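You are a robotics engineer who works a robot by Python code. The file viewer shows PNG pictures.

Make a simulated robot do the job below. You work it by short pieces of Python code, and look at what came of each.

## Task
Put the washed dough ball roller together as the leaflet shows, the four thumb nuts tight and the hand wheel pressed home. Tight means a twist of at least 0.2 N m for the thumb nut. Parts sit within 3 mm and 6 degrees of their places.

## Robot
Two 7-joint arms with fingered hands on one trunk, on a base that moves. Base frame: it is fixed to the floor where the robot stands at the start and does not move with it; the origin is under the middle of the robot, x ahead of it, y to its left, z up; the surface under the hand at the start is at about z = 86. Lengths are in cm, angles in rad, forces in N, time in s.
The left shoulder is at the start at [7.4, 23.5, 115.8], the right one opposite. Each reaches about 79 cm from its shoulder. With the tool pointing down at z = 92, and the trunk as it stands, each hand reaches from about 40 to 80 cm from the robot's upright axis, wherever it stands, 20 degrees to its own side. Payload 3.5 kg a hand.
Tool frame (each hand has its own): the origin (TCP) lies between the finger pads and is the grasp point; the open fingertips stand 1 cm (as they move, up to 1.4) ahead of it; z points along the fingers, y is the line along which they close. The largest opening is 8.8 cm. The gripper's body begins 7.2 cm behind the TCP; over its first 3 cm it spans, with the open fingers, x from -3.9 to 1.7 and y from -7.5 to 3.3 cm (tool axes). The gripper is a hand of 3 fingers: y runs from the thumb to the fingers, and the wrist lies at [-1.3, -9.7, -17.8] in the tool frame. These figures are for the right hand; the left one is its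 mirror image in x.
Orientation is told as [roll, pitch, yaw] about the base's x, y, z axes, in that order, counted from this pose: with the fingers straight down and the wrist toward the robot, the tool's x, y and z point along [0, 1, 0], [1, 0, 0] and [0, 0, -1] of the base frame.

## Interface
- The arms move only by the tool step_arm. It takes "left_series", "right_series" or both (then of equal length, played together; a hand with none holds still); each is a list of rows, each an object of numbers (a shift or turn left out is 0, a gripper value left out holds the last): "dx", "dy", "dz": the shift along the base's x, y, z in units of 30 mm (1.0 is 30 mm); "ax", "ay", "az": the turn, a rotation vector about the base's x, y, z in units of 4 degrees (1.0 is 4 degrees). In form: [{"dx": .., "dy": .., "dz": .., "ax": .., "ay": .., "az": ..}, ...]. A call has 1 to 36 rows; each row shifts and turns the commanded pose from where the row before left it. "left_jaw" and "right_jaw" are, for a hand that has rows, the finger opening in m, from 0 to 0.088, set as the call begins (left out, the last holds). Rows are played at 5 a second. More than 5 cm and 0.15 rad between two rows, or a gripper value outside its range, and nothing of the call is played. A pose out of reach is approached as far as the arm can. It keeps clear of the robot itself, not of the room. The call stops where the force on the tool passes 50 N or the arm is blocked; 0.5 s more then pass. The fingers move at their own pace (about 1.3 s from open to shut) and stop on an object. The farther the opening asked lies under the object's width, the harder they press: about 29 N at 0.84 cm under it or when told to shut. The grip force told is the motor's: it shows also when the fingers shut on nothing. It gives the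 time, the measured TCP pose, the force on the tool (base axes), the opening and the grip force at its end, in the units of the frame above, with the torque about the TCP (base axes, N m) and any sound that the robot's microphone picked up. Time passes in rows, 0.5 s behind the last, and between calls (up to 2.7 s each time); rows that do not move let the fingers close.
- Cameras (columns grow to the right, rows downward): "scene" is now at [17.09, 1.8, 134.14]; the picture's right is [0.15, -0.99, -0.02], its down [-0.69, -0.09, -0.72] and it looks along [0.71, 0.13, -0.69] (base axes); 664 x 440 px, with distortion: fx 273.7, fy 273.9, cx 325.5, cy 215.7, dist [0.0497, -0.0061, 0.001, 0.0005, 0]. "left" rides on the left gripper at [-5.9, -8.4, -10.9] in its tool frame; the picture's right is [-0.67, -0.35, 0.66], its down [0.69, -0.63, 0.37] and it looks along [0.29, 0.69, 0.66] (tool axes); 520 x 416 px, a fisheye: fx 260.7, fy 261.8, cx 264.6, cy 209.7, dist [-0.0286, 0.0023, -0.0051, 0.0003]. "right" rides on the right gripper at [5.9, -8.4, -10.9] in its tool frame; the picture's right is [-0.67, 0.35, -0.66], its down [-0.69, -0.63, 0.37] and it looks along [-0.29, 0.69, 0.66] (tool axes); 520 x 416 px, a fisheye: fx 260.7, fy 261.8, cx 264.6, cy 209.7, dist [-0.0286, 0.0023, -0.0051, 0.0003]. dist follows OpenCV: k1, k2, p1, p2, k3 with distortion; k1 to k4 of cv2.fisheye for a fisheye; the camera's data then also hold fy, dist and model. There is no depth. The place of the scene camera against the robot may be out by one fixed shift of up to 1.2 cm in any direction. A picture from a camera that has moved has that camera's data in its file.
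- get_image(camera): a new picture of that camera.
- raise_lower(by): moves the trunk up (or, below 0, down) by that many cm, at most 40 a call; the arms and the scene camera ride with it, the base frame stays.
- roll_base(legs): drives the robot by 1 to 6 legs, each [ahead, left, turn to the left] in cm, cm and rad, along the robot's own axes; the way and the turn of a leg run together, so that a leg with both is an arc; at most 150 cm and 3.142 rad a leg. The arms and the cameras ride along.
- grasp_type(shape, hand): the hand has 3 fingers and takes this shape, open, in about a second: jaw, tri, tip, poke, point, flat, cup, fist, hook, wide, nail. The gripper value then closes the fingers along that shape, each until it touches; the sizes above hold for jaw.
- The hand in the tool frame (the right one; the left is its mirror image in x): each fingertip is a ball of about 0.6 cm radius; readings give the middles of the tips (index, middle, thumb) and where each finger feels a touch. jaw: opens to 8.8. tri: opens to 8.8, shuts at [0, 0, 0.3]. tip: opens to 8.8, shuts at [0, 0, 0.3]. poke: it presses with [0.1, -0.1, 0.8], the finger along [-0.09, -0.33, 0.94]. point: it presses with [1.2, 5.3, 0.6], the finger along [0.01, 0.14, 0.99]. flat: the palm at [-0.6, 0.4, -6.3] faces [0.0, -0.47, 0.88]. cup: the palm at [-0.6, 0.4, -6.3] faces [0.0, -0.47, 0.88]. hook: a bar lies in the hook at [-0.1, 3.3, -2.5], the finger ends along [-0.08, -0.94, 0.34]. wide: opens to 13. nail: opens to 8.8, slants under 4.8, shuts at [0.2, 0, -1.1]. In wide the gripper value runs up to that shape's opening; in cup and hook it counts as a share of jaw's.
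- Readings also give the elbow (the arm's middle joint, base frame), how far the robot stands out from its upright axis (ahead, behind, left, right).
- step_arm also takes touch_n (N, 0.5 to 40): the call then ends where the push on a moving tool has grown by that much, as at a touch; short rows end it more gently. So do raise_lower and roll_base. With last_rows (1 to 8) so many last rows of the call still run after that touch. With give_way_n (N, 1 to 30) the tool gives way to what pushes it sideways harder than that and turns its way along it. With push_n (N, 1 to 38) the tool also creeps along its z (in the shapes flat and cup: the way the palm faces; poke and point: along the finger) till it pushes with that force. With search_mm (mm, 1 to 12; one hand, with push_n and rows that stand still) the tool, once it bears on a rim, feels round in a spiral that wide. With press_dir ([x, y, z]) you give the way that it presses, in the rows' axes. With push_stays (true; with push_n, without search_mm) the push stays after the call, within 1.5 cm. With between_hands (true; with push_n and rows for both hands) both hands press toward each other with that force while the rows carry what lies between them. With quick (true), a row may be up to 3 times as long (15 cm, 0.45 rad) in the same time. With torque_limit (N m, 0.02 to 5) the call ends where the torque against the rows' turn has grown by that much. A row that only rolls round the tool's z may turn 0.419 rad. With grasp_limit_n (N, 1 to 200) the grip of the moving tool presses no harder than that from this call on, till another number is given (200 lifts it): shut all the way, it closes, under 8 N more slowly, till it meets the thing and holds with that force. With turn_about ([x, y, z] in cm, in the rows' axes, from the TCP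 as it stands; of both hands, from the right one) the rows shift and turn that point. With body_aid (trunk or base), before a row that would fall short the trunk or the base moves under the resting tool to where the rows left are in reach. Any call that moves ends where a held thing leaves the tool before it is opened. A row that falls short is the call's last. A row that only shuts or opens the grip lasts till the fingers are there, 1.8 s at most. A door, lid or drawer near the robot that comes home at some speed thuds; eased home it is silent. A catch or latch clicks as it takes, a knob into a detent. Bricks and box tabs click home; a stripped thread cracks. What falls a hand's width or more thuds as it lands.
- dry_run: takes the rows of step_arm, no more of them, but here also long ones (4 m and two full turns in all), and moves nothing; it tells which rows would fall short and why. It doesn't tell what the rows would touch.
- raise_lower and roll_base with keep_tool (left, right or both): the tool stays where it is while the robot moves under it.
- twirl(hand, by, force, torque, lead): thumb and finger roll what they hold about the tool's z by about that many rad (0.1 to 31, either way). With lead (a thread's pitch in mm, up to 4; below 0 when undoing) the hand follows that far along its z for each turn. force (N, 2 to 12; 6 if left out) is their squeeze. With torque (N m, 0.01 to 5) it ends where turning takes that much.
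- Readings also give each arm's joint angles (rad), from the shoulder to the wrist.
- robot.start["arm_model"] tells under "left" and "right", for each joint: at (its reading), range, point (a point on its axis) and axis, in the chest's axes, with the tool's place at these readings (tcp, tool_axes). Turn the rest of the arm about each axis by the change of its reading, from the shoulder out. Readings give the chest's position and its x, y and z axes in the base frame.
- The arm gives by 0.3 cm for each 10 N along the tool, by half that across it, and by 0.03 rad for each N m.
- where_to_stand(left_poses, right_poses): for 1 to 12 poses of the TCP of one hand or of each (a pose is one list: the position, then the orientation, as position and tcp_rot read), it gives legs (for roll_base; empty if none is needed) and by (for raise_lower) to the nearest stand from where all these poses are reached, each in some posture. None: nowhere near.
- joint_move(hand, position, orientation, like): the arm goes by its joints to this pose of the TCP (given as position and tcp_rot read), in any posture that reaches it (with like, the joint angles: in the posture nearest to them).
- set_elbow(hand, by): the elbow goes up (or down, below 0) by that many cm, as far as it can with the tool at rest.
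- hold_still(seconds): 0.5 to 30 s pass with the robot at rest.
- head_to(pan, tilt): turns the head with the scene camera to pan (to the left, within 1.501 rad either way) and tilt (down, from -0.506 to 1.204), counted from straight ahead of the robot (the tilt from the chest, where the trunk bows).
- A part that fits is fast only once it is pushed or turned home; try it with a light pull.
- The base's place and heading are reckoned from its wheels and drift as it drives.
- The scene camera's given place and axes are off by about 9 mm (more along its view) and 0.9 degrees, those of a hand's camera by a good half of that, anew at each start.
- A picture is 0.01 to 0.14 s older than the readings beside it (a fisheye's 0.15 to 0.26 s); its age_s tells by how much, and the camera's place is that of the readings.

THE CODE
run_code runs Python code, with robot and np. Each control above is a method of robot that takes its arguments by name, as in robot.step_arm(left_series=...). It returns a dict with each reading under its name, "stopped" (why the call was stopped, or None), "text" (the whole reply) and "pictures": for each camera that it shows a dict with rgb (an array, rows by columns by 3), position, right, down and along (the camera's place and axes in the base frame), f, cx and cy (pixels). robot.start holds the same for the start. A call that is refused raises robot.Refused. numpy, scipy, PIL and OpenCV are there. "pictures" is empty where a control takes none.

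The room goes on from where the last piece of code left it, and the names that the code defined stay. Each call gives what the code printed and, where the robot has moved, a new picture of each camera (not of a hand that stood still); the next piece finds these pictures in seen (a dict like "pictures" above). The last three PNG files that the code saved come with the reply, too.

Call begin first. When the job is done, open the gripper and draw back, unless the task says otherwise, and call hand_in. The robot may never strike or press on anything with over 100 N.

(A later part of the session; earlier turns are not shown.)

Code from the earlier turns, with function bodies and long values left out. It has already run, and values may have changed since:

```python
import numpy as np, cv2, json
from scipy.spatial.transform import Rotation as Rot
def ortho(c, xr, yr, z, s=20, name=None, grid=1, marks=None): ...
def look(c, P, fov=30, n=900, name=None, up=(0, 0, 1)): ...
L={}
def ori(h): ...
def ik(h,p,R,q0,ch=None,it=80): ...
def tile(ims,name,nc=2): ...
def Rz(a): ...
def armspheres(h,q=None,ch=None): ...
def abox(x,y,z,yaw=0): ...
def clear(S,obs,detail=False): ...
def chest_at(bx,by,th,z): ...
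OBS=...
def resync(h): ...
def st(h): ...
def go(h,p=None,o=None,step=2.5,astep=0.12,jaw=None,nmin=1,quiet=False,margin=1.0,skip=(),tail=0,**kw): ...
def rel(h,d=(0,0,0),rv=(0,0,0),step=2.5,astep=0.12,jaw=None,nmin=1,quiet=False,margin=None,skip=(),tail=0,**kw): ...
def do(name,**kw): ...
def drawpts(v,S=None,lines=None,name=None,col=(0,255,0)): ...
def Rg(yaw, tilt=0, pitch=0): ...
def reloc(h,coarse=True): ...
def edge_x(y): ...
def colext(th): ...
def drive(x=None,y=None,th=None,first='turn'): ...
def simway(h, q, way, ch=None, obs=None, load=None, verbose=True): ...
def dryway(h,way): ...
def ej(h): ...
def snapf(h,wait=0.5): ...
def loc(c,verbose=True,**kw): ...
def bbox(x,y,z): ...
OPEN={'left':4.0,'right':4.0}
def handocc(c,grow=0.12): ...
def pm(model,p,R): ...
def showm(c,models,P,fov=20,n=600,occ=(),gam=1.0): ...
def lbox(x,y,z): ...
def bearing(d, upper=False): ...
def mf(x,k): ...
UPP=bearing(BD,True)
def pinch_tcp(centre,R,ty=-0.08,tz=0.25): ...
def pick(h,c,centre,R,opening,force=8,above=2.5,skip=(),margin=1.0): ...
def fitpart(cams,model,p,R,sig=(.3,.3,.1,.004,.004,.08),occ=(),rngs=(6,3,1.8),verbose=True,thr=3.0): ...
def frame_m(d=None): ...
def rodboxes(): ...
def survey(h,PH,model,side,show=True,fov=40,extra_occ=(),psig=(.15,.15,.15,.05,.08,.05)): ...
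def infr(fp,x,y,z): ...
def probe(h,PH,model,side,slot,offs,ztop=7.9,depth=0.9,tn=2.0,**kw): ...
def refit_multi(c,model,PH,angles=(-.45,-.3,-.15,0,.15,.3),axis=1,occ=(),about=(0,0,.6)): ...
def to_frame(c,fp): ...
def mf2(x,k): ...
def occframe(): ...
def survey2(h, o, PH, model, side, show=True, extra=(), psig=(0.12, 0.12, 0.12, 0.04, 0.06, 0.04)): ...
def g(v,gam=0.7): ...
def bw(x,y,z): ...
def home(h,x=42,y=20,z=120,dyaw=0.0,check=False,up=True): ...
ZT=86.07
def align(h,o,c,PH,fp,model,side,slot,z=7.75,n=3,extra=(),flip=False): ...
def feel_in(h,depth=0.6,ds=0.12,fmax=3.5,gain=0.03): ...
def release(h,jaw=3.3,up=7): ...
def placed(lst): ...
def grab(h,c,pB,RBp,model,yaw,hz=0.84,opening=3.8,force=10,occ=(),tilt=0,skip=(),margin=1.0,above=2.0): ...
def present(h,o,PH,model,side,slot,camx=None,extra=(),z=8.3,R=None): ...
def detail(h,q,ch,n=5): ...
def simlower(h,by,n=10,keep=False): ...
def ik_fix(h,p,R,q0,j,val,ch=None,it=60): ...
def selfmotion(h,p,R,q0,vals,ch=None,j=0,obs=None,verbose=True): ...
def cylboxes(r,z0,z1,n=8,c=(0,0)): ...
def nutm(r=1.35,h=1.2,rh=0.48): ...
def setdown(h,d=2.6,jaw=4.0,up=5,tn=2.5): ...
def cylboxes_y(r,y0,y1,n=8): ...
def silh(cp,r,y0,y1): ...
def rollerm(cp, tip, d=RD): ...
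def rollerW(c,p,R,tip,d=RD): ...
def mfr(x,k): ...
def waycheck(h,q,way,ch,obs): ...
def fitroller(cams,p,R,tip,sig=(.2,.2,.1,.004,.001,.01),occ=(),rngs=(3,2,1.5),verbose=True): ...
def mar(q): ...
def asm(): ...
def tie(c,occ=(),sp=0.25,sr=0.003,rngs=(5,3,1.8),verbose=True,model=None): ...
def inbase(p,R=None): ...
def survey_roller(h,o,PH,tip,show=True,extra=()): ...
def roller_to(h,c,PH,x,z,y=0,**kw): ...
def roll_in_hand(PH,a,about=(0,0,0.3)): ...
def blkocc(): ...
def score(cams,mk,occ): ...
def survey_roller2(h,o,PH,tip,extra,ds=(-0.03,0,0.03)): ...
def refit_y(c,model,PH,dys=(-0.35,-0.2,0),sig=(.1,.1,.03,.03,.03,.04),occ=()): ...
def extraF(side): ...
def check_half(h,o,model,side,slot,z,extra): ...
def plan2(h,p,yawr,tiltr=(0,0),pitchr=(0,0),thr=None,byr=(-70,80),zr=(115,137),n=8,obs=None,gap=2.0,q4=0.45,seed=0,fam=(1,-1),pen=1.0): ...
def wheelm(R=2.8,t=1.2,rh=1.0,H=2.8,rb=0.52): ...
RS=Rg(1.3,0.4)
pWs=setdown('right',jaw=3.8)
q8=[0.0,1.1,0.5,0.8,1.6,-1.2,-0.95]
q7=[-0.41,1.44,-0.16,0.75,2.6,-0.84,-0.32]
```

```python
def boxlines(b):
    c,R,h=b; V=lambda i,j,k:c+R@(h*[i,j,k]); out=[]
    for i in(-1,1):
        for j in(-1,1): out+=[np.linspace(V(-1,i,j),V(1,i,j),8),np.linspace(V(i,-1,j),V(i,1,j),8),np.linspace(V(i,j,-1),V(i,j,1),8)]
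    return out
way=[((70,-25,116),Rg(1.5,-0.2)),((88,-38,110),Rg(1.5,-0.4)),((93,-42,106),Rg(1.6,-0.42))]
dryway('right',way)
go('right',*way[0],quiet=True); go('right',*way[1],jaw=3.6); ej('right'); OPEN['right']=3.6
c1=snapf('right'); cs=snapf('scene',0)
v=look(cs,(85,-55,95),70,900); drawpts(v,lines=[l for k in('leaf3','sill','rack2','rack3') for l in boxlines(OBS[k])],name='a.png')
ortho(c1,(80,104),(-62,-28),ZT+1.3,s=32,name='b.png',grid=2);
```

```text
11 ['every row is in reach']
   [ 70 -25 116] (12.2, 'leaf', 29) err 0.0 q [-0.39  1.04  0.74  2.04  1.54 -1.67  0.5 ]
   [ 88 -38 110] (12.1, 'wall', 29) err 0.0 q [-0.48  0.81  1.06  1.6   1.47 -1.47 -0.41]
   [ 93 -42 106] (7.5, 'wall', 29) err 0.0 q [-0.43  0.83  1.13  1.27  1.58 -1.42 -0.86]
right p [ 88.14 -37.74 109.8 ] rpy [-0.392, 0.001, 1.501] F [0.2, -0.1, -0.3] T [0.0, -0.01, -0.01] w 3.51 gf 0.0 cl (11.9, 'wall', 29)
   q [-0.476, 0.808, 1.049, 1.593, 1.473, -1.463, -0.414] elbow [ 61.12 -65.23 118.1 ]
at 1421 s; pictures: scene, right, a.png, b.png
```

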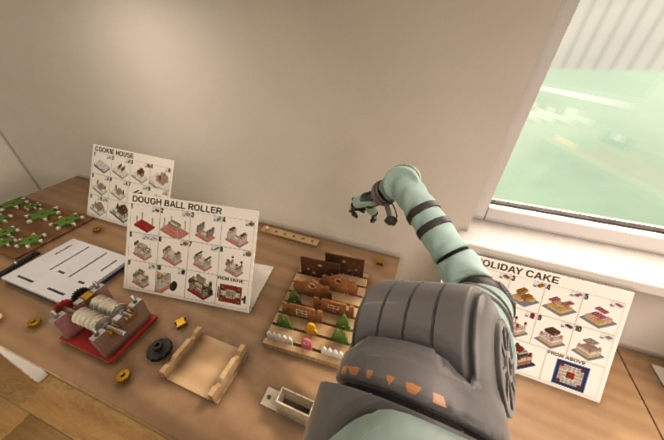

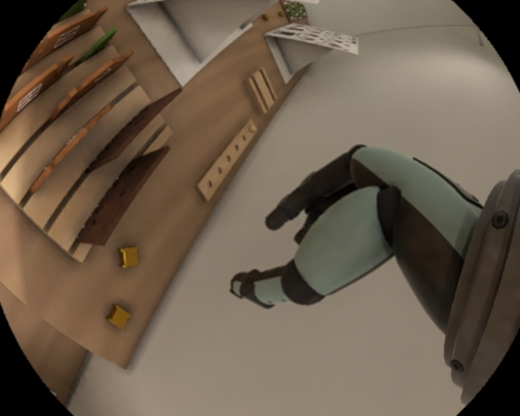

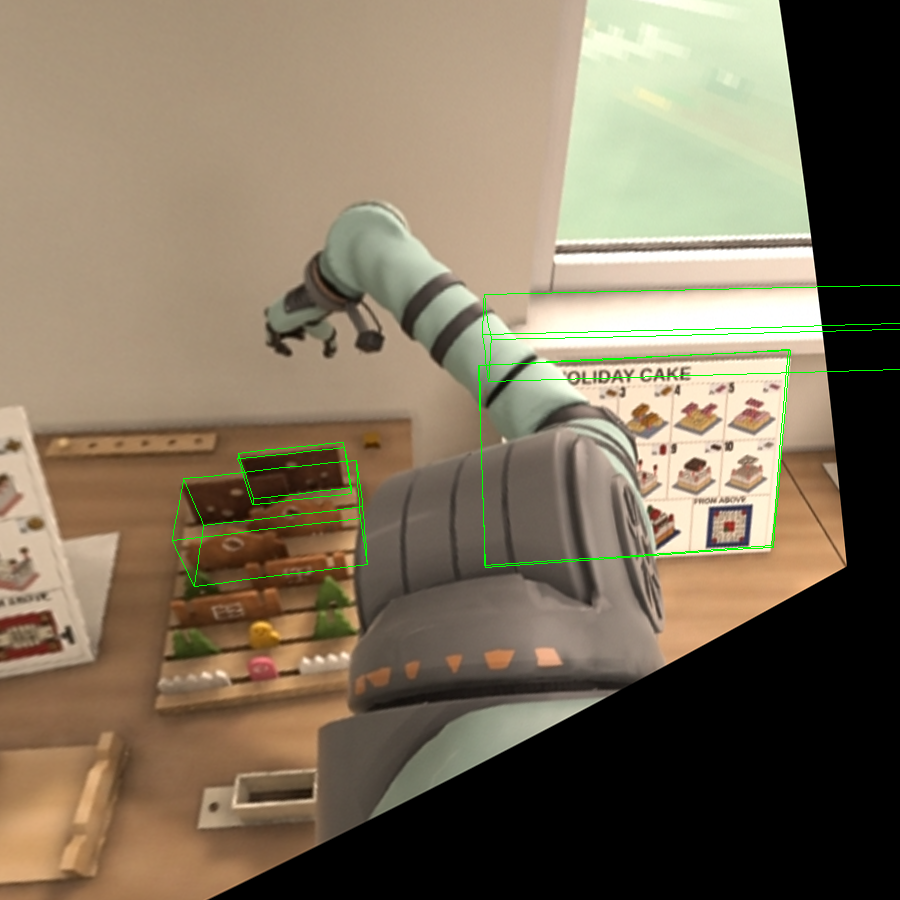

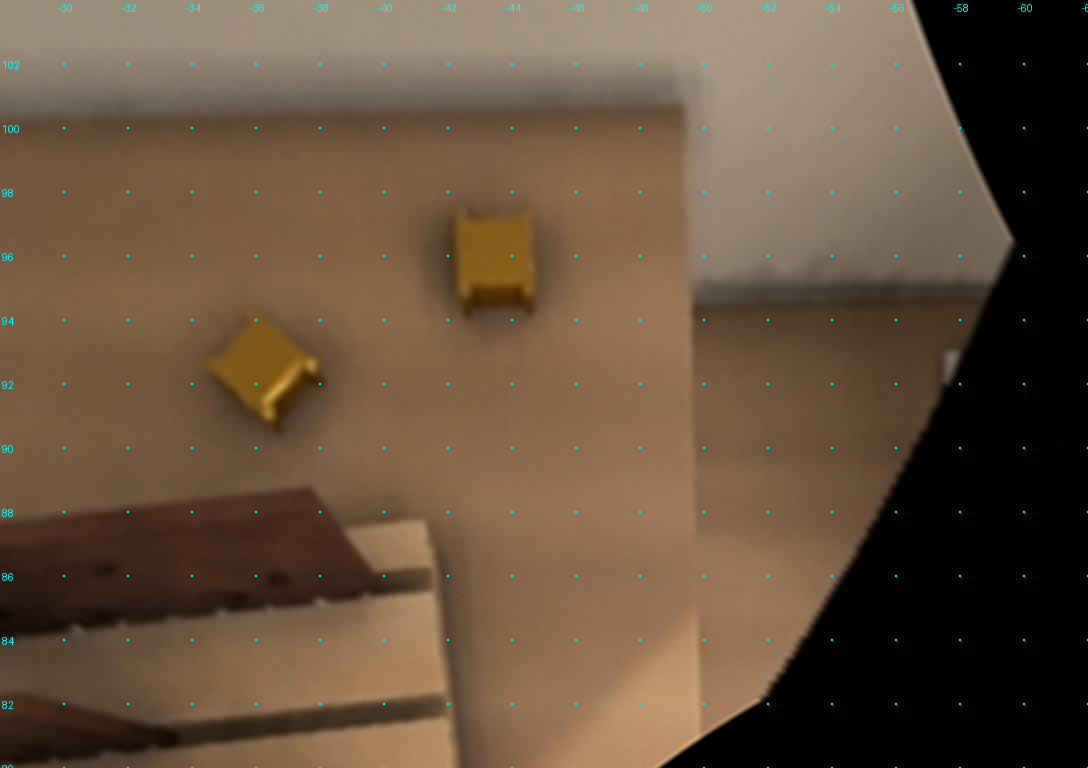

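```python
RB8=Rg(1.6,-0.45)
go('right',(94,-42.5,107),RB8,quiet=True); do('set_elbow',hand='right',by=6); ej('right')
q,ch,p=simlower('right',-12)
qs=simway('right',q,[(p,ori('right')),((96,-43.5,91),RB8),((96,-43.5,87.3),RB8)],ch); detail('right',qs[-1],ch)
if clear(armspheres('right',qs[-1],ch)[:27],OBS)[0]>2.5:
    do('raise_lower',by=-12,touch_n=6); resync('right'); st('right'); ej('right')
    c1=snapf('right')
    go('right',(95.8,-43.5,90.8),RB8,step=0.8,touch_n=5,margin=2.0); ej('right')
    c2=snapf('right')
    pB,RBp=fitpart([c1,c2],UPP,np.array([96,-43.5,ZT]),Rz(0.03),rngs=(8,5,3,1.8),thr=2.5)
    print(pB,Rot.from_matrix(RBp).as_rotvec())
    tile([showm(k,[pm(UPP,pB,RBp)],pB,22,700,gam=0.8) for k in(c1,c2)],'a.png')
```

```text
q [-0.682, 0.972, 0.915, 1.251, 1.777, -1.08, -0.92] elbow [ 63.24 -67.61 123.78]
lower (4.8, 'rack3', 27) err 0.000 [-0.68  0.94  0.95  1.26  1.81 -1.07 -0.95]
    [('rack3', 4.8, 27), ('wall', 6.5, 29), ('leaf3', 7.8, 20), ('rack2', 7.9, 23), ('sill', 8.0, 19)] sh [ 38.1  -53.95 122.97] el [ 62.99 -66.99 111.77] wr [ 87.58 -52.14 111.41]
   [ 96.  -43.5  91. ] (4.2, 'leaf3', 19) err 0.0 q [-0.55  0.94  0.92  1.04  1.84 -1.09 -1.15]
   [ 96.  -43.5  87.3] (2.7, 'leaf3', 19) err 0.0 q [-0.47  0.91  0.9   0.95  1.82 -1.05 -1.26]
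    [('leaf3', 2.7, 19), ('rack3', 4.2, 23), ('sill', 4.5, 19), ('wall', 4.5, 29), ('rack0', 5.4, 27)] sh [ 38.15 -53.62 122.73] el [ 62.97 -62.98 108.2 ] wr [ 89.7  -53.38 103.87]
right p [ 93.87 -42.24  95.08] rpy [-0.451, 0.001, 1.598] F [-0.1, -0.4, -0.3] T [-0.01, -0.01, -0.01] w 3.55 gf 0.0 cl (4.8, 'rack3', 27)
   q [-0.675, 0.937, 0.976, 1.264, 1.812, -1.105, -0.948] elbow [ 62.49 -66.98 111.67]
right p [ 95.87 -43.49  90.6 ] rpy [-0.451, 0.001, 1.598] F [-0.1, -0.9, 0.9] T [0.01, 0.0, -0.05] w 3.55 gf 0.1 cl (3.9, 'leaf3', 19)
   q [-0.55, 0.923, 0.949, 1.052, 1.827, -1.103, -1.15] elbow [ 62.63 -64.24 109.34]
mfit n 374 of 404 med|r| 0.30 x [0.237, 0.021, 0.08, 0.0, 0.0, 0.001]
[ 96.24 -43.47  86.15] [0.   0.   0.03]
at 1434 s; pictures: scene, right, left, a.png
```

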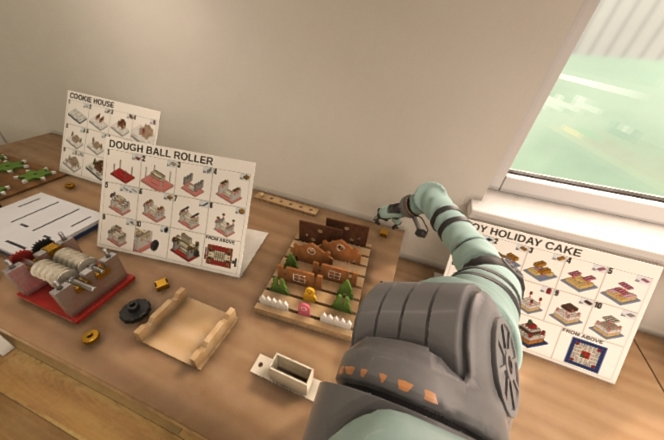

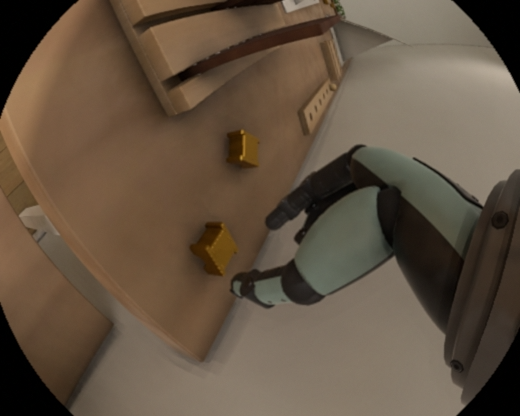

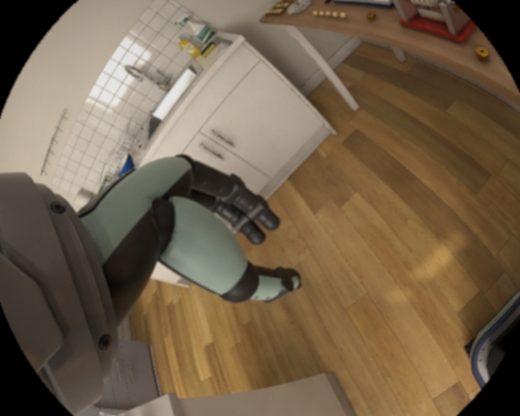

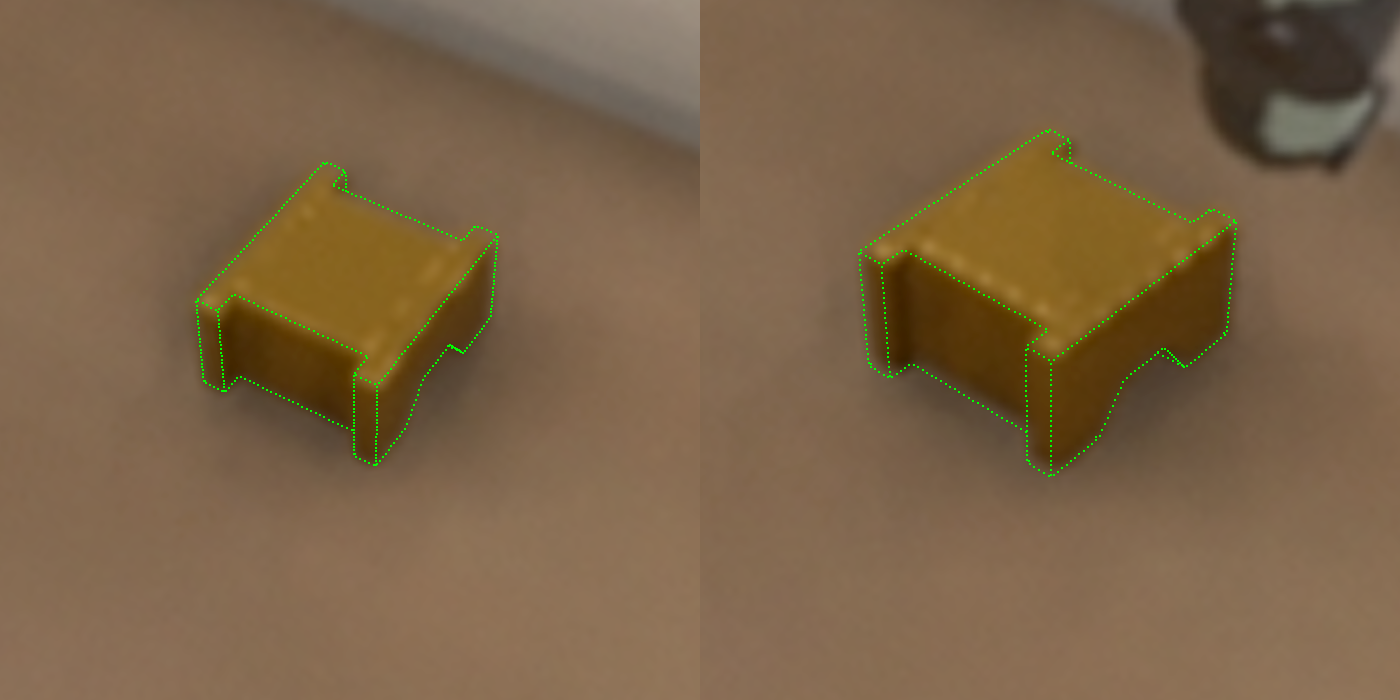

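```python
yawB=Rot.from_matrix(RBp).as_rotvec()[2]+np.pi/2
PHr=grab('right',c2,pB,RBp,UPP,yawB,hz=0.95,opening=3.6,force=8,tilt=-0.45,margin=1.5)
rel('right',(-0.3,0,3),step=0.5); go('right',(94,-42.5,97),RB8,step=1.2,touch_n=6,margin=2)
do('raise_lower',by=10); resync('right'); st('right'); ej('right')
RS=Rg(1.6,-0.45)
way=[((70,-25,110),RS),((46,-12,106),RS),((35,-11,98),RS),((35,-11,87.3),RS)]
dryway('right',way)
```

```text
right p [ 96.22 -43.48  87.48] rpy [-0.451, 0.002, 1.607] F [-0.5, 1.7, 0.2] T [-0.02, 0.01, 0.0] w 3.55 gf 0.2 cl (2.4, 'leaf3', 19)
right p [ 96.23 -43.44  87.47] rpy [-0.451, 0.002, 1.607] F [-0.18, -0.04, -0.11] T [-0.01, -0.02, 0.02] w 1.84 gf 7.9 cl (2.4, 'leaf3', 19)
   tips [[0.04, 1.52, 0.31], [-0.72, -0.25, -4.79], [0.0, -1.6, 0.24]] ['right_touch: [[0.04, 1.11, 0.32], -, [-0.08, -1.26, 0.37]]']
mfit n 112 of 131 med|r| 0.24 x [-0.013, 0.018, -0.001, -0.002, -0.002, 0.006]
PH [ 0.46 -0.06  1.16]
right p [ 95.9  -43.44  90.43] rpy [-0.451, 0.002, 1.607] F [-0.2, 0.4, -0.3] T [-0.01, 0.01, -0.02] w 1.84 gf 7.9 cl (3.7, 'leaf3', 19)
right p [ 93.87 -42.59  96.98] rpy [-0.449, 0.002, 1.599] F [0.8, -0.5, -0.5] T [0.02, 0.03, 0.01] w 1.86 gf 7.7 cl (5.9, 'rack3', 27)
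right p [ 94.08 -42.45 106.84] rpy [-0.452, -0.006, 1.599] F [-0.2, -0.1, -0.3] T [-0.07, 0.01, -0.01] w 1.86 gf 8.0 cl (6.4, 'wall', 29)
   q [-0.695, 0.972, 0.979, 1.274, 1.791, -1.14, -0.888] elbow [ 62.92 -67.89 122.02]
15 ['every row is in reach']
   [ 70 -25 110] (8.0, 'wall', 29) err 0.0 q [-0.6   1.13  0.59  2.15  1.16 -1.32  0.43]
   [ 46 -12 106] (10.3, 'leaf', 29) err 0.0 q [ 0.36  0.87 -0.42  2.15  0.97 -2.08  1.22]
   [ 35 -11  98] (8.4, 'rollers', 29) err 0.0 q [ 0.45  0.57 -0.72  1.94  0.67 -2.08  1.36]
   [ 35.  -11.   87.3] (2.8, 'rollers', 29) err 0.0 q [ 0.44  0.56 -0.93  1.65  0.42 -1.69  1.39]
at 1447 s; pictures: scene, right, left, a.png
```

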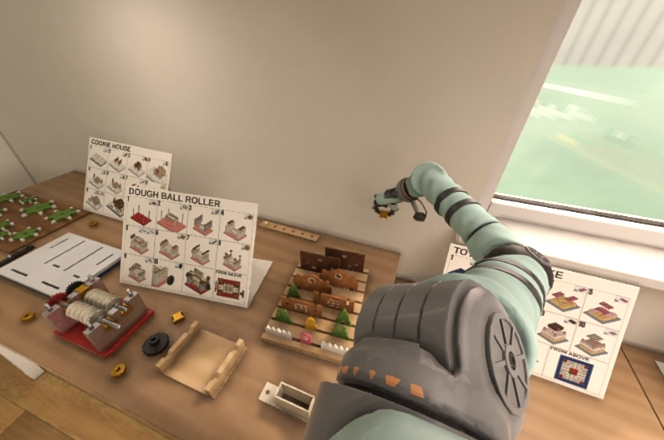

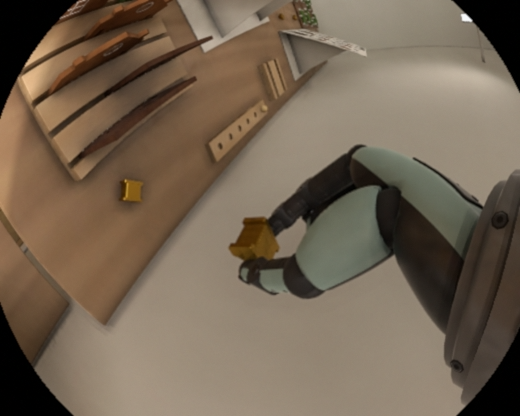

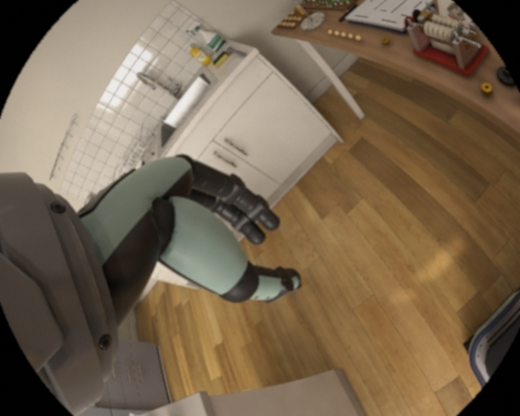

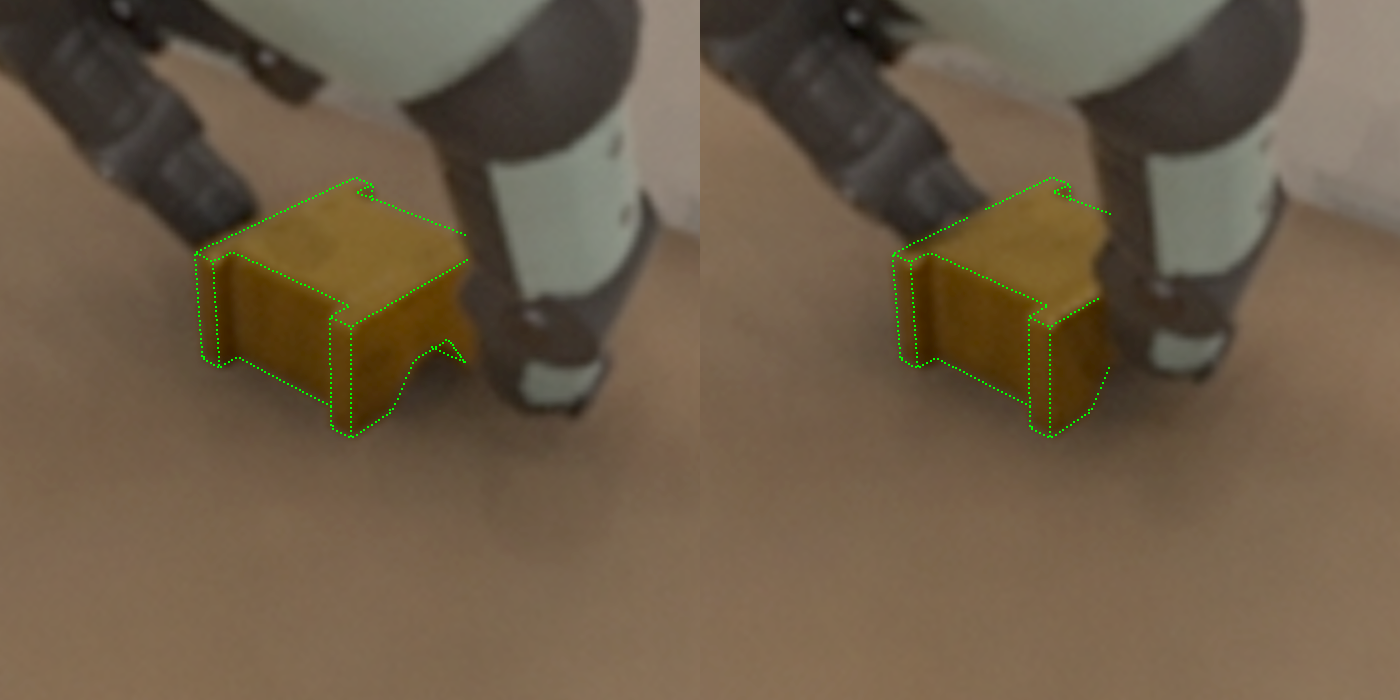

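```python
for p_,R_ in [((70,-25,110),RS),((46,-12,106),RS),((35.5,-9,98),RS)]: go('right',p_,R_,step=2.2,quiet=True)
go('right',(35.5,-9,89.2),RS,step=1.2,margin=1.0); ej('right')
pB8=setdown('right',jaw=3.4); print(pB8)
go('right',(40,-10,106),Rg(1.5,-0.2),quiet=True); ej('right')
RB7=Rg(0.79,0.22,-0.04)
way=[((68,-22,112),Rg(1.2,0)),((88,-34,108),RB7),((92,-36,104),RB7)]
dryway('right',way)
```

```text
right p [35.52 -8.88 89.35] rpy [-0.451, 0.003, 1.603] F [-0.5, -0.6, -0.6] T [0.02, 0.02, -0.01] w 1.97 gf 8.2 cl (2.1, 'rollers', 29)
   q [0.469, 0.564, -0.866, 1.648, 0.463, -1.696, 1.325] elbow [ 50.65 -37.65 109.78]
  >> stopped in row 19 (right hand): the force on the tool changed by as much as was asked; the commanded pose now lies on the row's line, as far along as the tool got
right p [35.53 -8.94 87.19] rpy [-0.448, 0.002, 1.605] F [-1.0, 0.1, 0.3] T [-0.01, 0.0, 0.05] w 1.99 gf 8.6 cl (2.2, 'rollers', 29)
right p [35.5  -8.94 92.25] rpy [-0.448, 0.002, 1.604] F [0.2, 0.4, -0.3] T [-0.02, -0.03, 0.02] w 3.49 gf 0.0 cl (3.4, 'rollers', 29)
[35.53 -8.95 87.16]
   q [0.426, 0.702, -0.377, 2.086, 1.031, -2.119, 1.386] elbow [ 55.25 -39.3  112.43]
11 ['every row is in reach']
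   [ 68 -22 112] (9.2, 'leaf', 29) err 0.0 q [-0.27  1.    0.62  2.02  1.46 -1.75  0.91]
   [ 88 -34 108] (7.6, 'wall', 23) err 0.0 q [-0.34  0.92  1.02  1.37  1.52 -1.6   0.48]
   [ 92 -36 104] (3.7, 'wall', 23) err 0.0 q [-0.26  0.94  1.04  1.08  1.48 -1.5   0.21]
at 1469 s; pictures: scene, right
```

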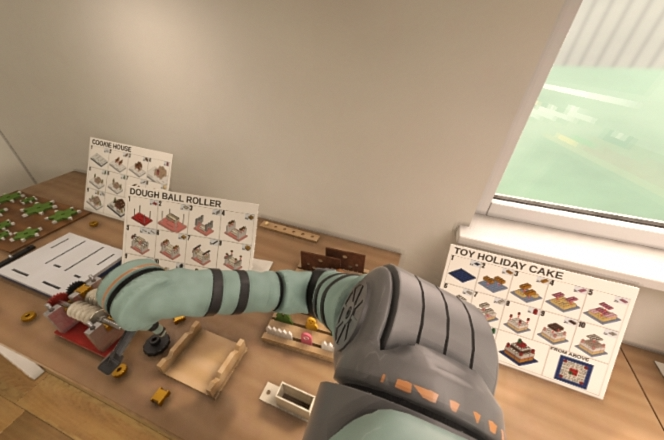

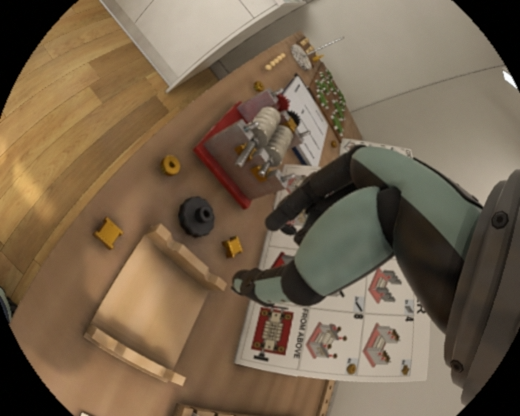

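```python
RB7=Rg(0.79,0.3,-0.03)
for p_,R_ in [((68,-22,112),Rg(1.2,0)),((88,-34,108),RB7),((92,-36,105),RB7)]: go('right',p_,R_,jaw=3.6,quiet=True)
do('set_elbow',hand='right',by=6); ej('right'); OPEN['right']=3.6
c0=snapf('right')
q,ch,p=simlower('right',-10)
qs=simway('right',q,[(p,ori('right')),((92.5,-36.2,91),RB7),((92.5,-36.2,87.3),RB7)],ch); detail('right',qs[-1],ch)
do('raise_lower',by=-10,touch_n=6); resync('right'); st('right'); ej('right')
c1=snapf('right'); cs=snapf('scene',0)
ims=[]
for k,f in((c0,60),(c1,90)):
    v=look(k,(86,-34,92),f,700); ims.append(drawpts(v,lines=[l for kk in('rack3','rack2') for l in boxlines(OBS[kk])]))
tile(ims,'a.png')
```

```text
q [-0.546, 1.14, 0.747, 1.031, 1.904, -1.157, 0.152] elbow [ 65.9  -62.38 123.53]
lower (3.1, 'rack3', 30) err 0.000 [-0.57  1.12  0.79  1.06  1.93 -1.15  0.14]
    [('rack3', 3.1, 30), ('wall', 3.3, 23), ('rack2', 7.0, 30), ('rack0', 7.2, 30), ('sill', 10.8, 18)] sh [ 38.23 -53.71 122.6 ] el [ 65.81 -62.21 113.57] wr [ 90.31 -47.3  111.84]
   [ 92.5 -36.2  91. ] (2.8, 'rack3', 24) err 0.0 q [-0.46  1.08  0.73  0.95  1.9  -1.12  0.03]
   [ 92.5 -36.2  87.3] (2.4, 'rack0', 30) err 0.0 q [-0.37  1.04  0.69  0.85  1.88 -1.09 -0.08]
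    [('rack0', 2.4, 30), ('rack3', 2.6, 24), ('wall', 2.9, 23), ('rack2', 3.1, 25), ('leaf3', 7.9, 18)] sh [ 38.27 -53.37 122.41] el [ 65.07 -59.07 109.6 ] wr [ 90.72 -47.31 104.19]
right p [ 91.92 -35.86  94.85] rpy [0.301, 0.03, 0.797] F [-0.2, 0.3, 0.1] T [0.02, 0.02, -0.01] w 3.62 gf 0.1 cl (2.9, 'rack3', 30)
   q [-0.522, 1.087, 0.845, 1.056, 1.876, -1.215, 0.155] elbow [ 65.09 -61.49 112.98]
at 1485 s; pictures: scene, right, left, a.png
```

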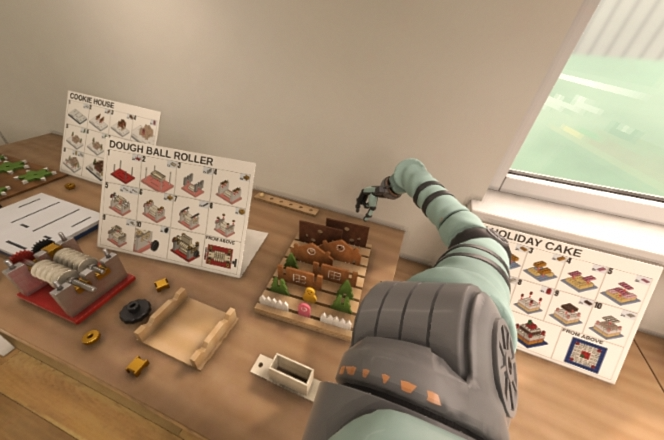

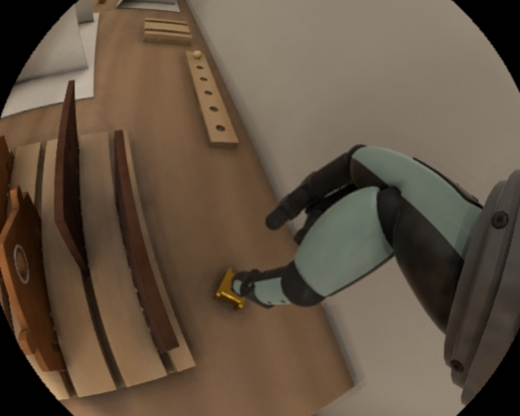

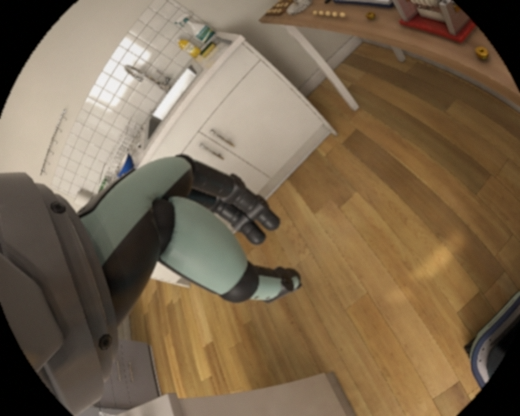

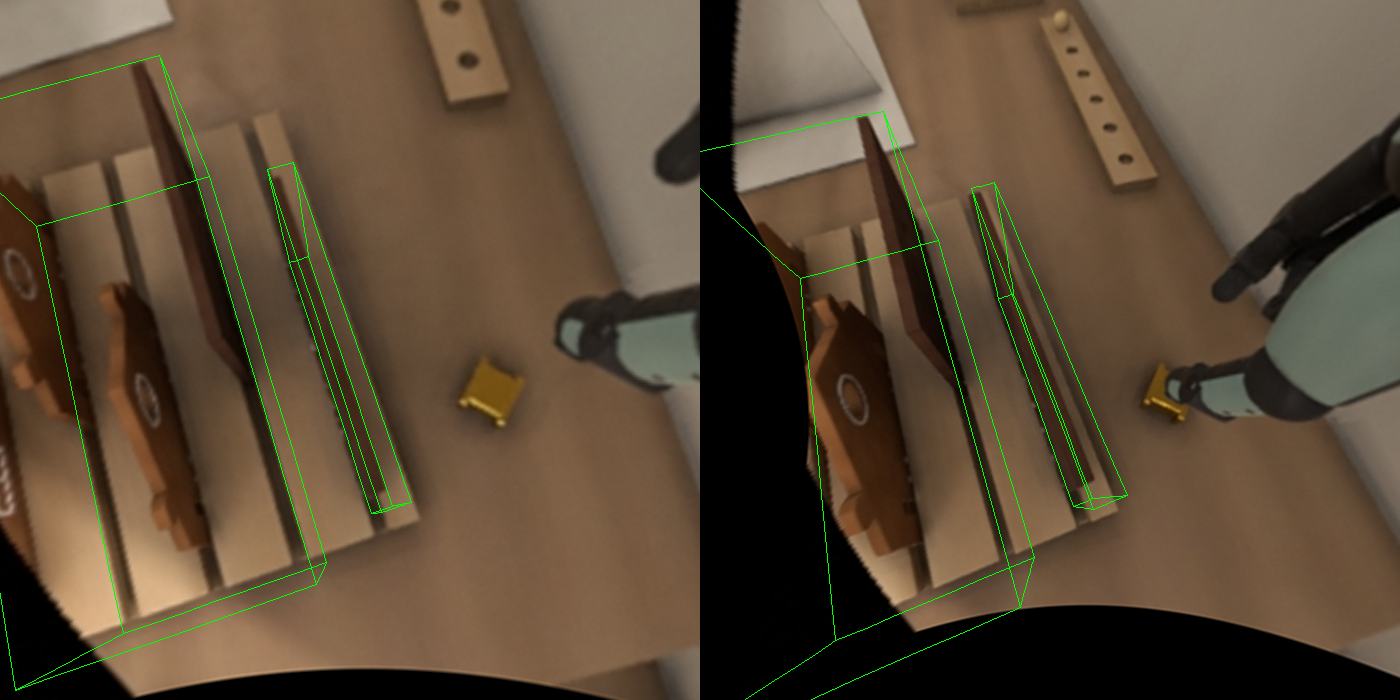

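```python
go('right',(92.3,-36.4,90.3),RB7,step=0.7,touch_n=4,margin=2.0); ej('right')
c2=snapf('right')
pB,RBp=fitpart([c0,c2],UPP,np.array([92.6,-36.2,ZT]),Rz(-0.78+np.pi/2),rngs=(8,5,3,1.8),thr=2.5)
print(pB,Rot.from_matrix(RBp).as_rotvec())
tile([showm(k,[pm(UPP,pB,RBp)],pB,22,700,gam=0.8) for k in(c0,c2)],'b.png')
```

```text
right p [ 92.35 -36.56  90.33] rpy [0.302, 0.032, 0.797] F [-0.2, -0.5, -0.6] T [-0.03, 0.02, -0.06] w 3.62 gf 0.1 cl (2.5, 'rack3', 24)
   q [-0.421, 1.038, 0.798, 0.935, 1.845, -1.176, 0.017] elbow [ 64.76 -60.05 110.45]
mfit n 313 of 343 med|r| 0.46 x [0.01, -0.145, -0.061, -0.001, -0.0, 0.038]
[ 92.71 -36.3   86.01] [-0.   -0.    0.83]
at 1487 s; pictures: scene, right, b.png
```

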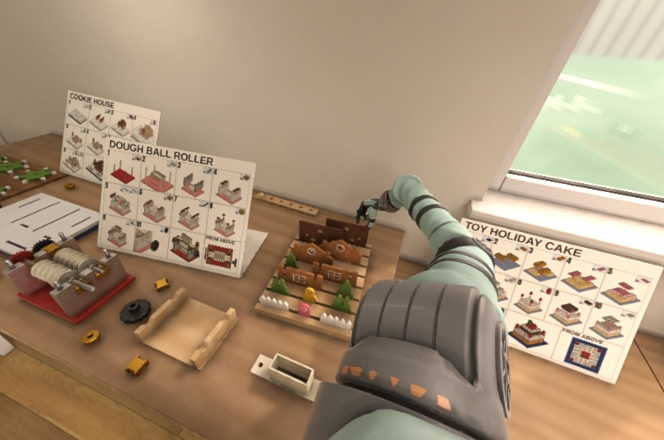

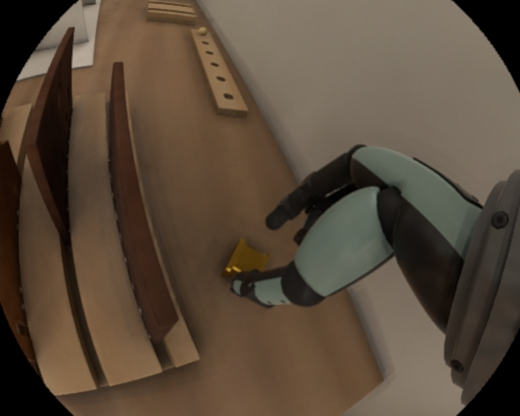

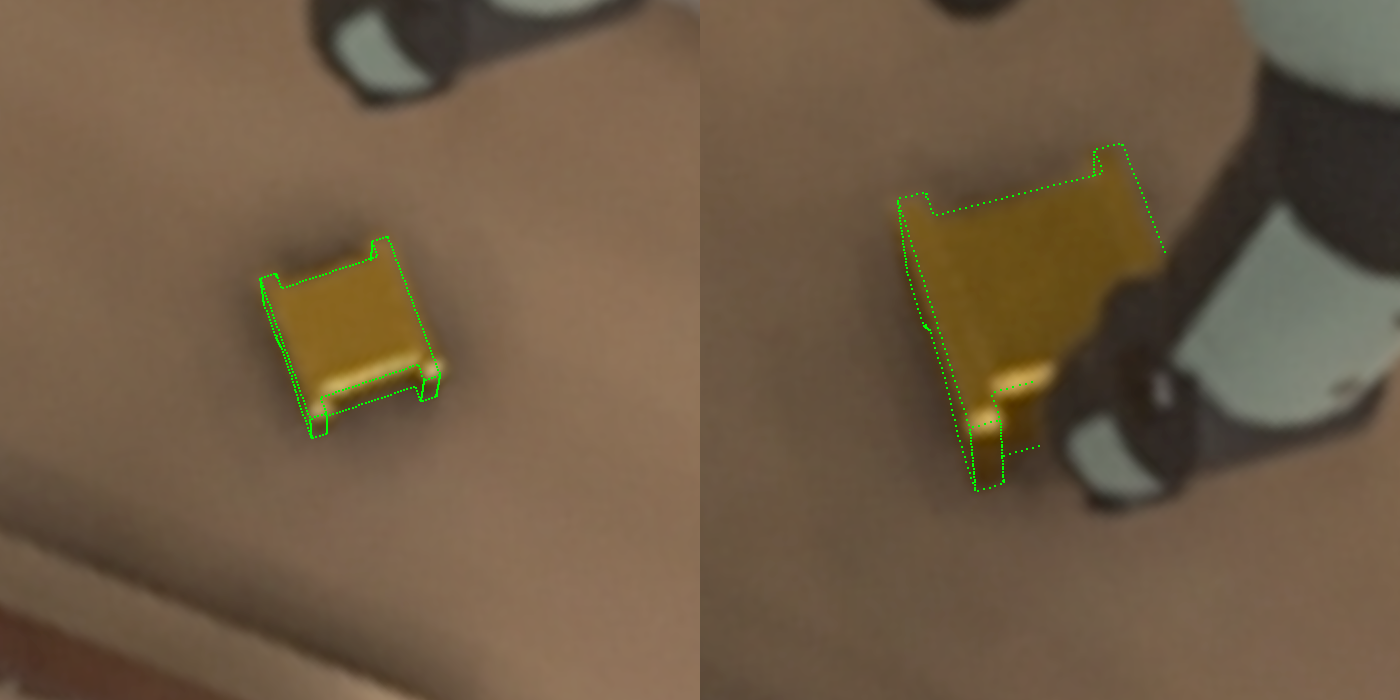

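```python
yawB=Rot.from_matrix(RBp).as_rotvec()[2]
PHr=grab('right',c2,pB,RBp,UPP,yawB,hz=0.98,opening=3.6,force=8,tilt=0.3,margin=1.5)
rel('right',(0,0,3),step=0.5); go('right',(92.5,-36.3,97),None,step=1.2,touch_n=6,margin=1.8)
do('raise_lower',by=10); resync('right'); st('right'); ej('right')
RS=Rg(2.5,0.3)
way=[((72,-24,111),Rg(1.3,.3)),((48,-14,106),Rg(2.0,.3)),((35,-14.5,98),RS),((35,-14.5,87.3),RS)]
dryway('right',way)
```

```text
right p [ 92.81 -36.29  87.38] rpy [0.297, -0.003, 0.833] F [-0.5, 0.6, 0.8] T [0.01, -0.04, 0.01] w 3.62 gf 0.1 cl (2.6, 'rack0', 30)
right p [ 92.93 -36.29  87.27] rpy [0.297, -0.003, 0.833] F [-0.13, 0.08, 0.02] T [-0.05, -0.01, 0.02] w 1.81 gf 8.1 cl (2.7, 'wall', 23)
   tips [[0.09, 1.44, 0.31], [-0.7, -0.3, -4.87], [0.01, -1.45, 0.29]] ['right_touch: [[0.01, 1.03, 0.29], -, [-0.03, -1.03, 0.17]]']
mfit n 114 of 130 med|r| 0.33 x [-0.107, 0.031, -0.002, -0.003, -0.001, 0.012]
PH [-0.25 -0.08  1.27]
right p [ 93.03 -36.26  90.32] rpy [0.295, -0.002, 0.834] F [0.4, -0.1, -0.2] T [0.05, 0.0, 0.03] w 1.81 gf 8.2 cl (2.6, 'wall', 23)
right p [ 92.37 -36.52  97.06] rpy [0.295, -0.002, 0.834] F [0.2, 0.1, 0.4] T [-0.02, -0.02, 0.02] w 1.81 gf 8.3 cl (3.2, 'wall', 23)
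right p [ 92.38 -36.24 106.84] rpy [0.298, -0.003, 0.833] F [0.1, -0.7, -1.1] T [-0.03, -0.01, 0.0] w 1.86 gf 8.3 cl (3.1, 'wall', 23)
   q [-0.496, 1.1, 0.873, 1.038, 1.848, -1.278, 0.134] elbow [ 65.5  -61.92 122.47]
15 ['every row is in reach']
   [ 72 -24 111] (4.7, 'wall', 23) err 0.0 q [-0.52  1.14  0.69  1.71  1.87 -1.3   0.44]
   [ 48 -14 106] (8.7, 'leaf', 27) err 0.0 q [ 0.12  1.09 -0.05  1.84  1.83 -1.34  0.32]
   [ 35.  -14.5  98. ] (8.0, 'rollers', 30) err 0.0 q [ 0.33  0.79 -0.36  1.7   1.81 -1.46  0.01]
   [ 35.  -14.5  87.3] (-0.3, 'rollers', 28) err 0.0 q [ 0.28  0.61 -0.38  1.41  1.68 -1.33 -0.32]
at 1500 s; pictures: scene, right, left, a.png
```

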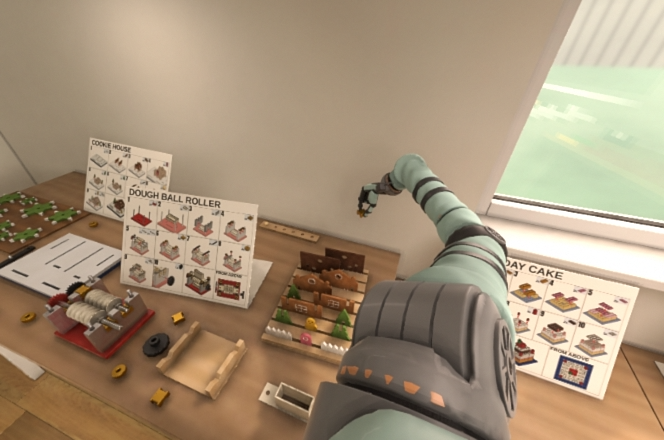

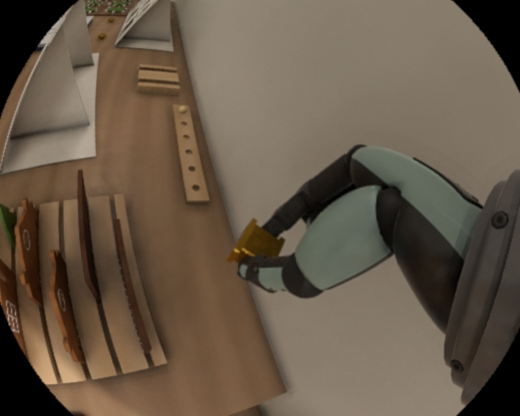

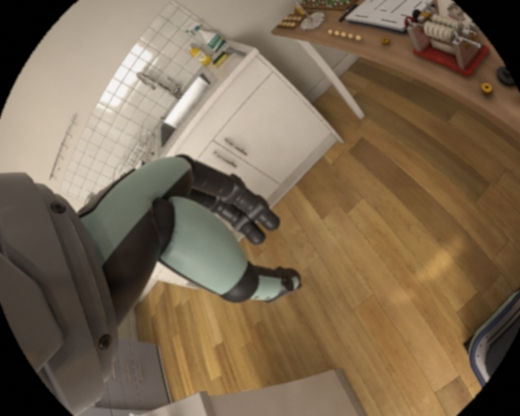

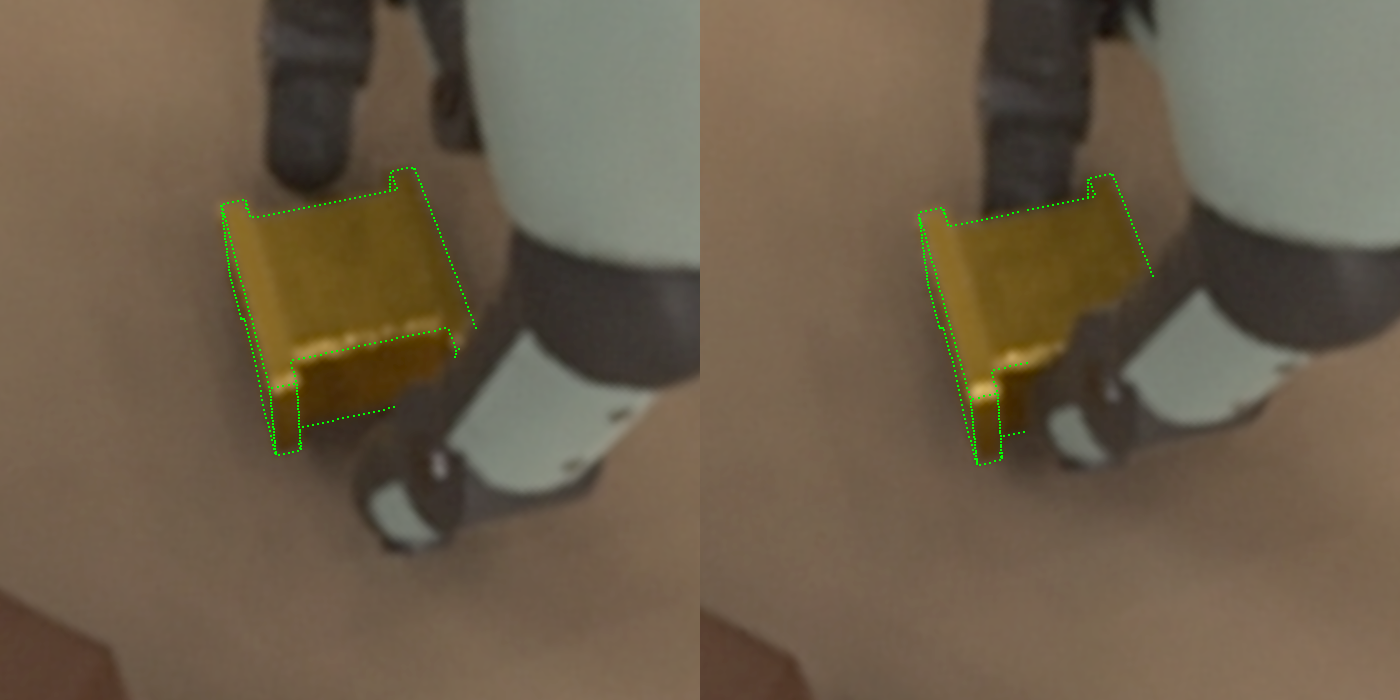

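```python
OBS.pop('rollers'); OBS['post1']=abox((38.6,51),(-6.5,-4.8),(86,89.8)); OBS['post2']=abox((38.8,51.2),(-19.9,-18.2),(86,89.8)); OBS['rfloor']=abox((38.7,51),(-19.9,-4.8),(86,86.5))
for p_,R_ in way[:2]: go('right',p_,R_,step=2.2,quiet=True)
go('right',(35,-14,98),RS,quiet=True); go('right',(35,-14,89.2),RS,step=1.2,margin=0.8); ej('right')
pB7=setdown('right',jaw=3.4); print(pB7)
go('right',(42,-14,106),Rg(1.7,0),quiet=True); ej('right')
for z in (130,124):
    ch=chest_at(*L['base'],z)
    for yaw in(1.6,):
        q,e=ik('right',(69.3,-48,87.3),Rg(yaw),[-0.6,1.2,0.5,1.8,1.6,-1.0,0],ch); print(z,yaw,e,q); detail('right',q,ch,3)
```

```text
right p [ 35.07 -14.06  89.28] rpy [0.301, 0.001, 2.502] F [0.6, -0.4, -0.5] T [-0.01, -0.01, -0.01] w 1.72 gf 8.3 cl (2.1, 'post2', 30)
   q [0.297, 0.649, -0.38, 1.459, 1.716, -1.36, -0.262] elbow [ 54.51 -42.32 109.73]
  >> stopped in row 19 (right hand): the force on the tool changed by as much as was asked; the commanded pose now lies on the row's line, as far along as the tool got
right p [ 35.07 -14.1   87.36] rpy [0.301, 0.001, 2.502] F [0.8, -0.6, 0.7] T [-0.02, 0.01, -0.04] w 1.69 gf 7.8 cl (1.2, 'rfloor', 30)
right p [ 34.98 -14.01  92.33] rpy [0.301, -0.001, 2.501] F [-0.3, 0.3, 0.3] T [0.0, -0.01, 0.03] w 3.31 gf 0.1 cl (3.6, 'post2', 30)
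[ 35.02 -14.14  87.33]
   q [0.216, 0.963, -0.234, 2.199, 1.196, -1.641, 1.107] elbow [ 61.78 -45.13 115.95]
130 1.6 0.0002275313408574027 [-0.98  0.63  0.52  1.77  1.81 -0.82 -0.76]
    [('rack1', -1.3, 23), ('rack0', -0.2, 29), ('rack2', 1.8, 23)] sh [ 38.16 -55.77 130.87] el [ 54.41 -77.58 117.64] wr [ 70.86 -57.65 105.09]
124 1.6 0.00011781363604879452 [-1.08  0.62  0.67  1.92  1.87 -0.9  -0.66]
    [('rack1', -1.3, 23), ('rack0', -0.2, 29), ('rack2', 1.8, 23)] sh [ 38.09 -54.73 124.96] el [ 53.89 -78.55 115.1 ] wr [ 70.86 -57.65 105.09]
at 1521 s; pictures: scene, right
```

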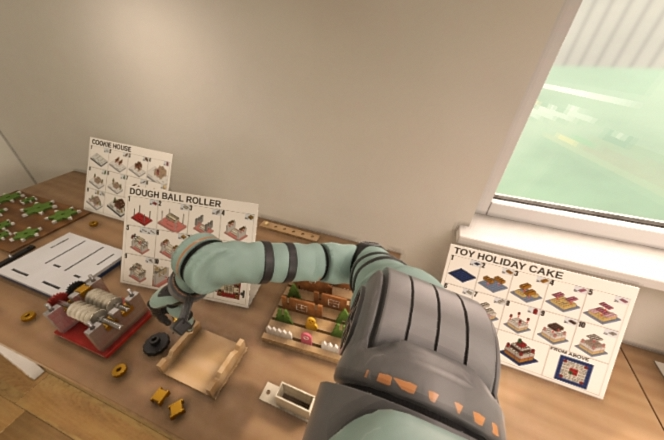

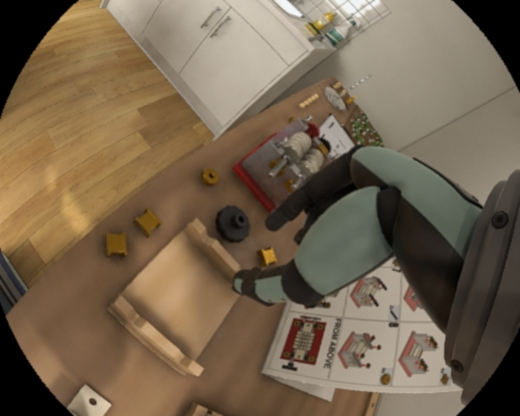

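```python
home('right',x=45,z=116); do('set_elbow',hand='right',by=12); ej('right')
drive(2,-56,1.594); drive(0,-14,1.594); drive(0,-14,1.0); do('head_to',pan=-0.6,tilt=0.8); do('grasp_type',shape='tri',hand='right'); reloc('right')
OPEN['right']=3.8
go('right',(52,3,97),Rg(1.06),jaw=3.8); ej('right')
c1=loc(snapf('right'))
go('right',(50.9,2.3,90.8),Rg(1.06),step=1.2); c2=loc(snapf('right'))
pB,RBp=fitpart([c1,c2],UPP,np.array([50.9,2.3,ZT]),Rz(-0.51),rngs=(8,5,3,1.8),thr=2.5)
print(pB,Rot.from_matrix(RBp).as_rotvec())
tile([showm(k,[pm(UPP,pB,RBp)],pB,22,700,gam=0.8) for k in(c1,c2)],'b.png')
```

```text
right p [ 33.16 -10.64 116.11] rpy [-0.002, 0.006, 1.596] F [-0.7, -0.1, -0.4] T [-0.02, 0.01, -0.02] w 3.31 gf 0.1 cl (22.5, 'rack1', 7)
   q [0.777, 0.925, -0.517, 2.18, 1.513, -2.108, 1.71] elbow [ 57.65 -32.7  122.31]
   q [1.141, 1.222, -1.047, 2.196, 1.435, -1.621, 1.754] elbow [ 60.72 -32.71 133.68]
base [  0.94 -55.79   1.6 ] gap 14.8 None
base [  0.16 -12.74   1.6 ] gap 14.6 None
base [  0.   -13.77   1.  ] gap 10.8 None
reloc right n 177 rms 0.11 [ 0.21 -0.98 -0.08] [-0.03  0.01 -0.24]
W [-0.669, 0.949, -0.0227] base [  0.12 -14.62   1.  ]
right p [51.92  3.15 96.95] rpy [-0.0, 0.004, 1.06] F [-0.6, -0.1, 0.8] T [0.0, 0.02, 0.01] w 3.86 gf 0.0 cl (6.1, 'fR', 29)
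   q [0.586, 1.354, -1.08, 1.939, 0.826, -0.846, 1.307] elbow [ 50.3  -31.67 127.56]
locate n 152 rms 0.12 dp [-0.18  0.05 -0.05] dr(deg) [-0.03 -0.15  0.04]
right p [51.06  2.49 90.67] rpy [-0.001, 0.004, 1.06] F [0.0, 1.2, 0.3] T [0.02, -0.02, -0.02] w 3.86 gf 0.1 cl (3.2, 'wheel', 30)
locate n 150 rms 0.11 dp [-0.14 -0.03 -0.04] dr(deg) [-0.09 -0.12  0.04]
mfit n 337 of 368 med|r| 0.24 x [0.057, -0.312, -0.001, -0.0, 0.001, -0.026]
[50.8   2.   86.07] [ 0.    0.   -0.54]
at 1541 s; pictures: scene, right, left, b.png
```

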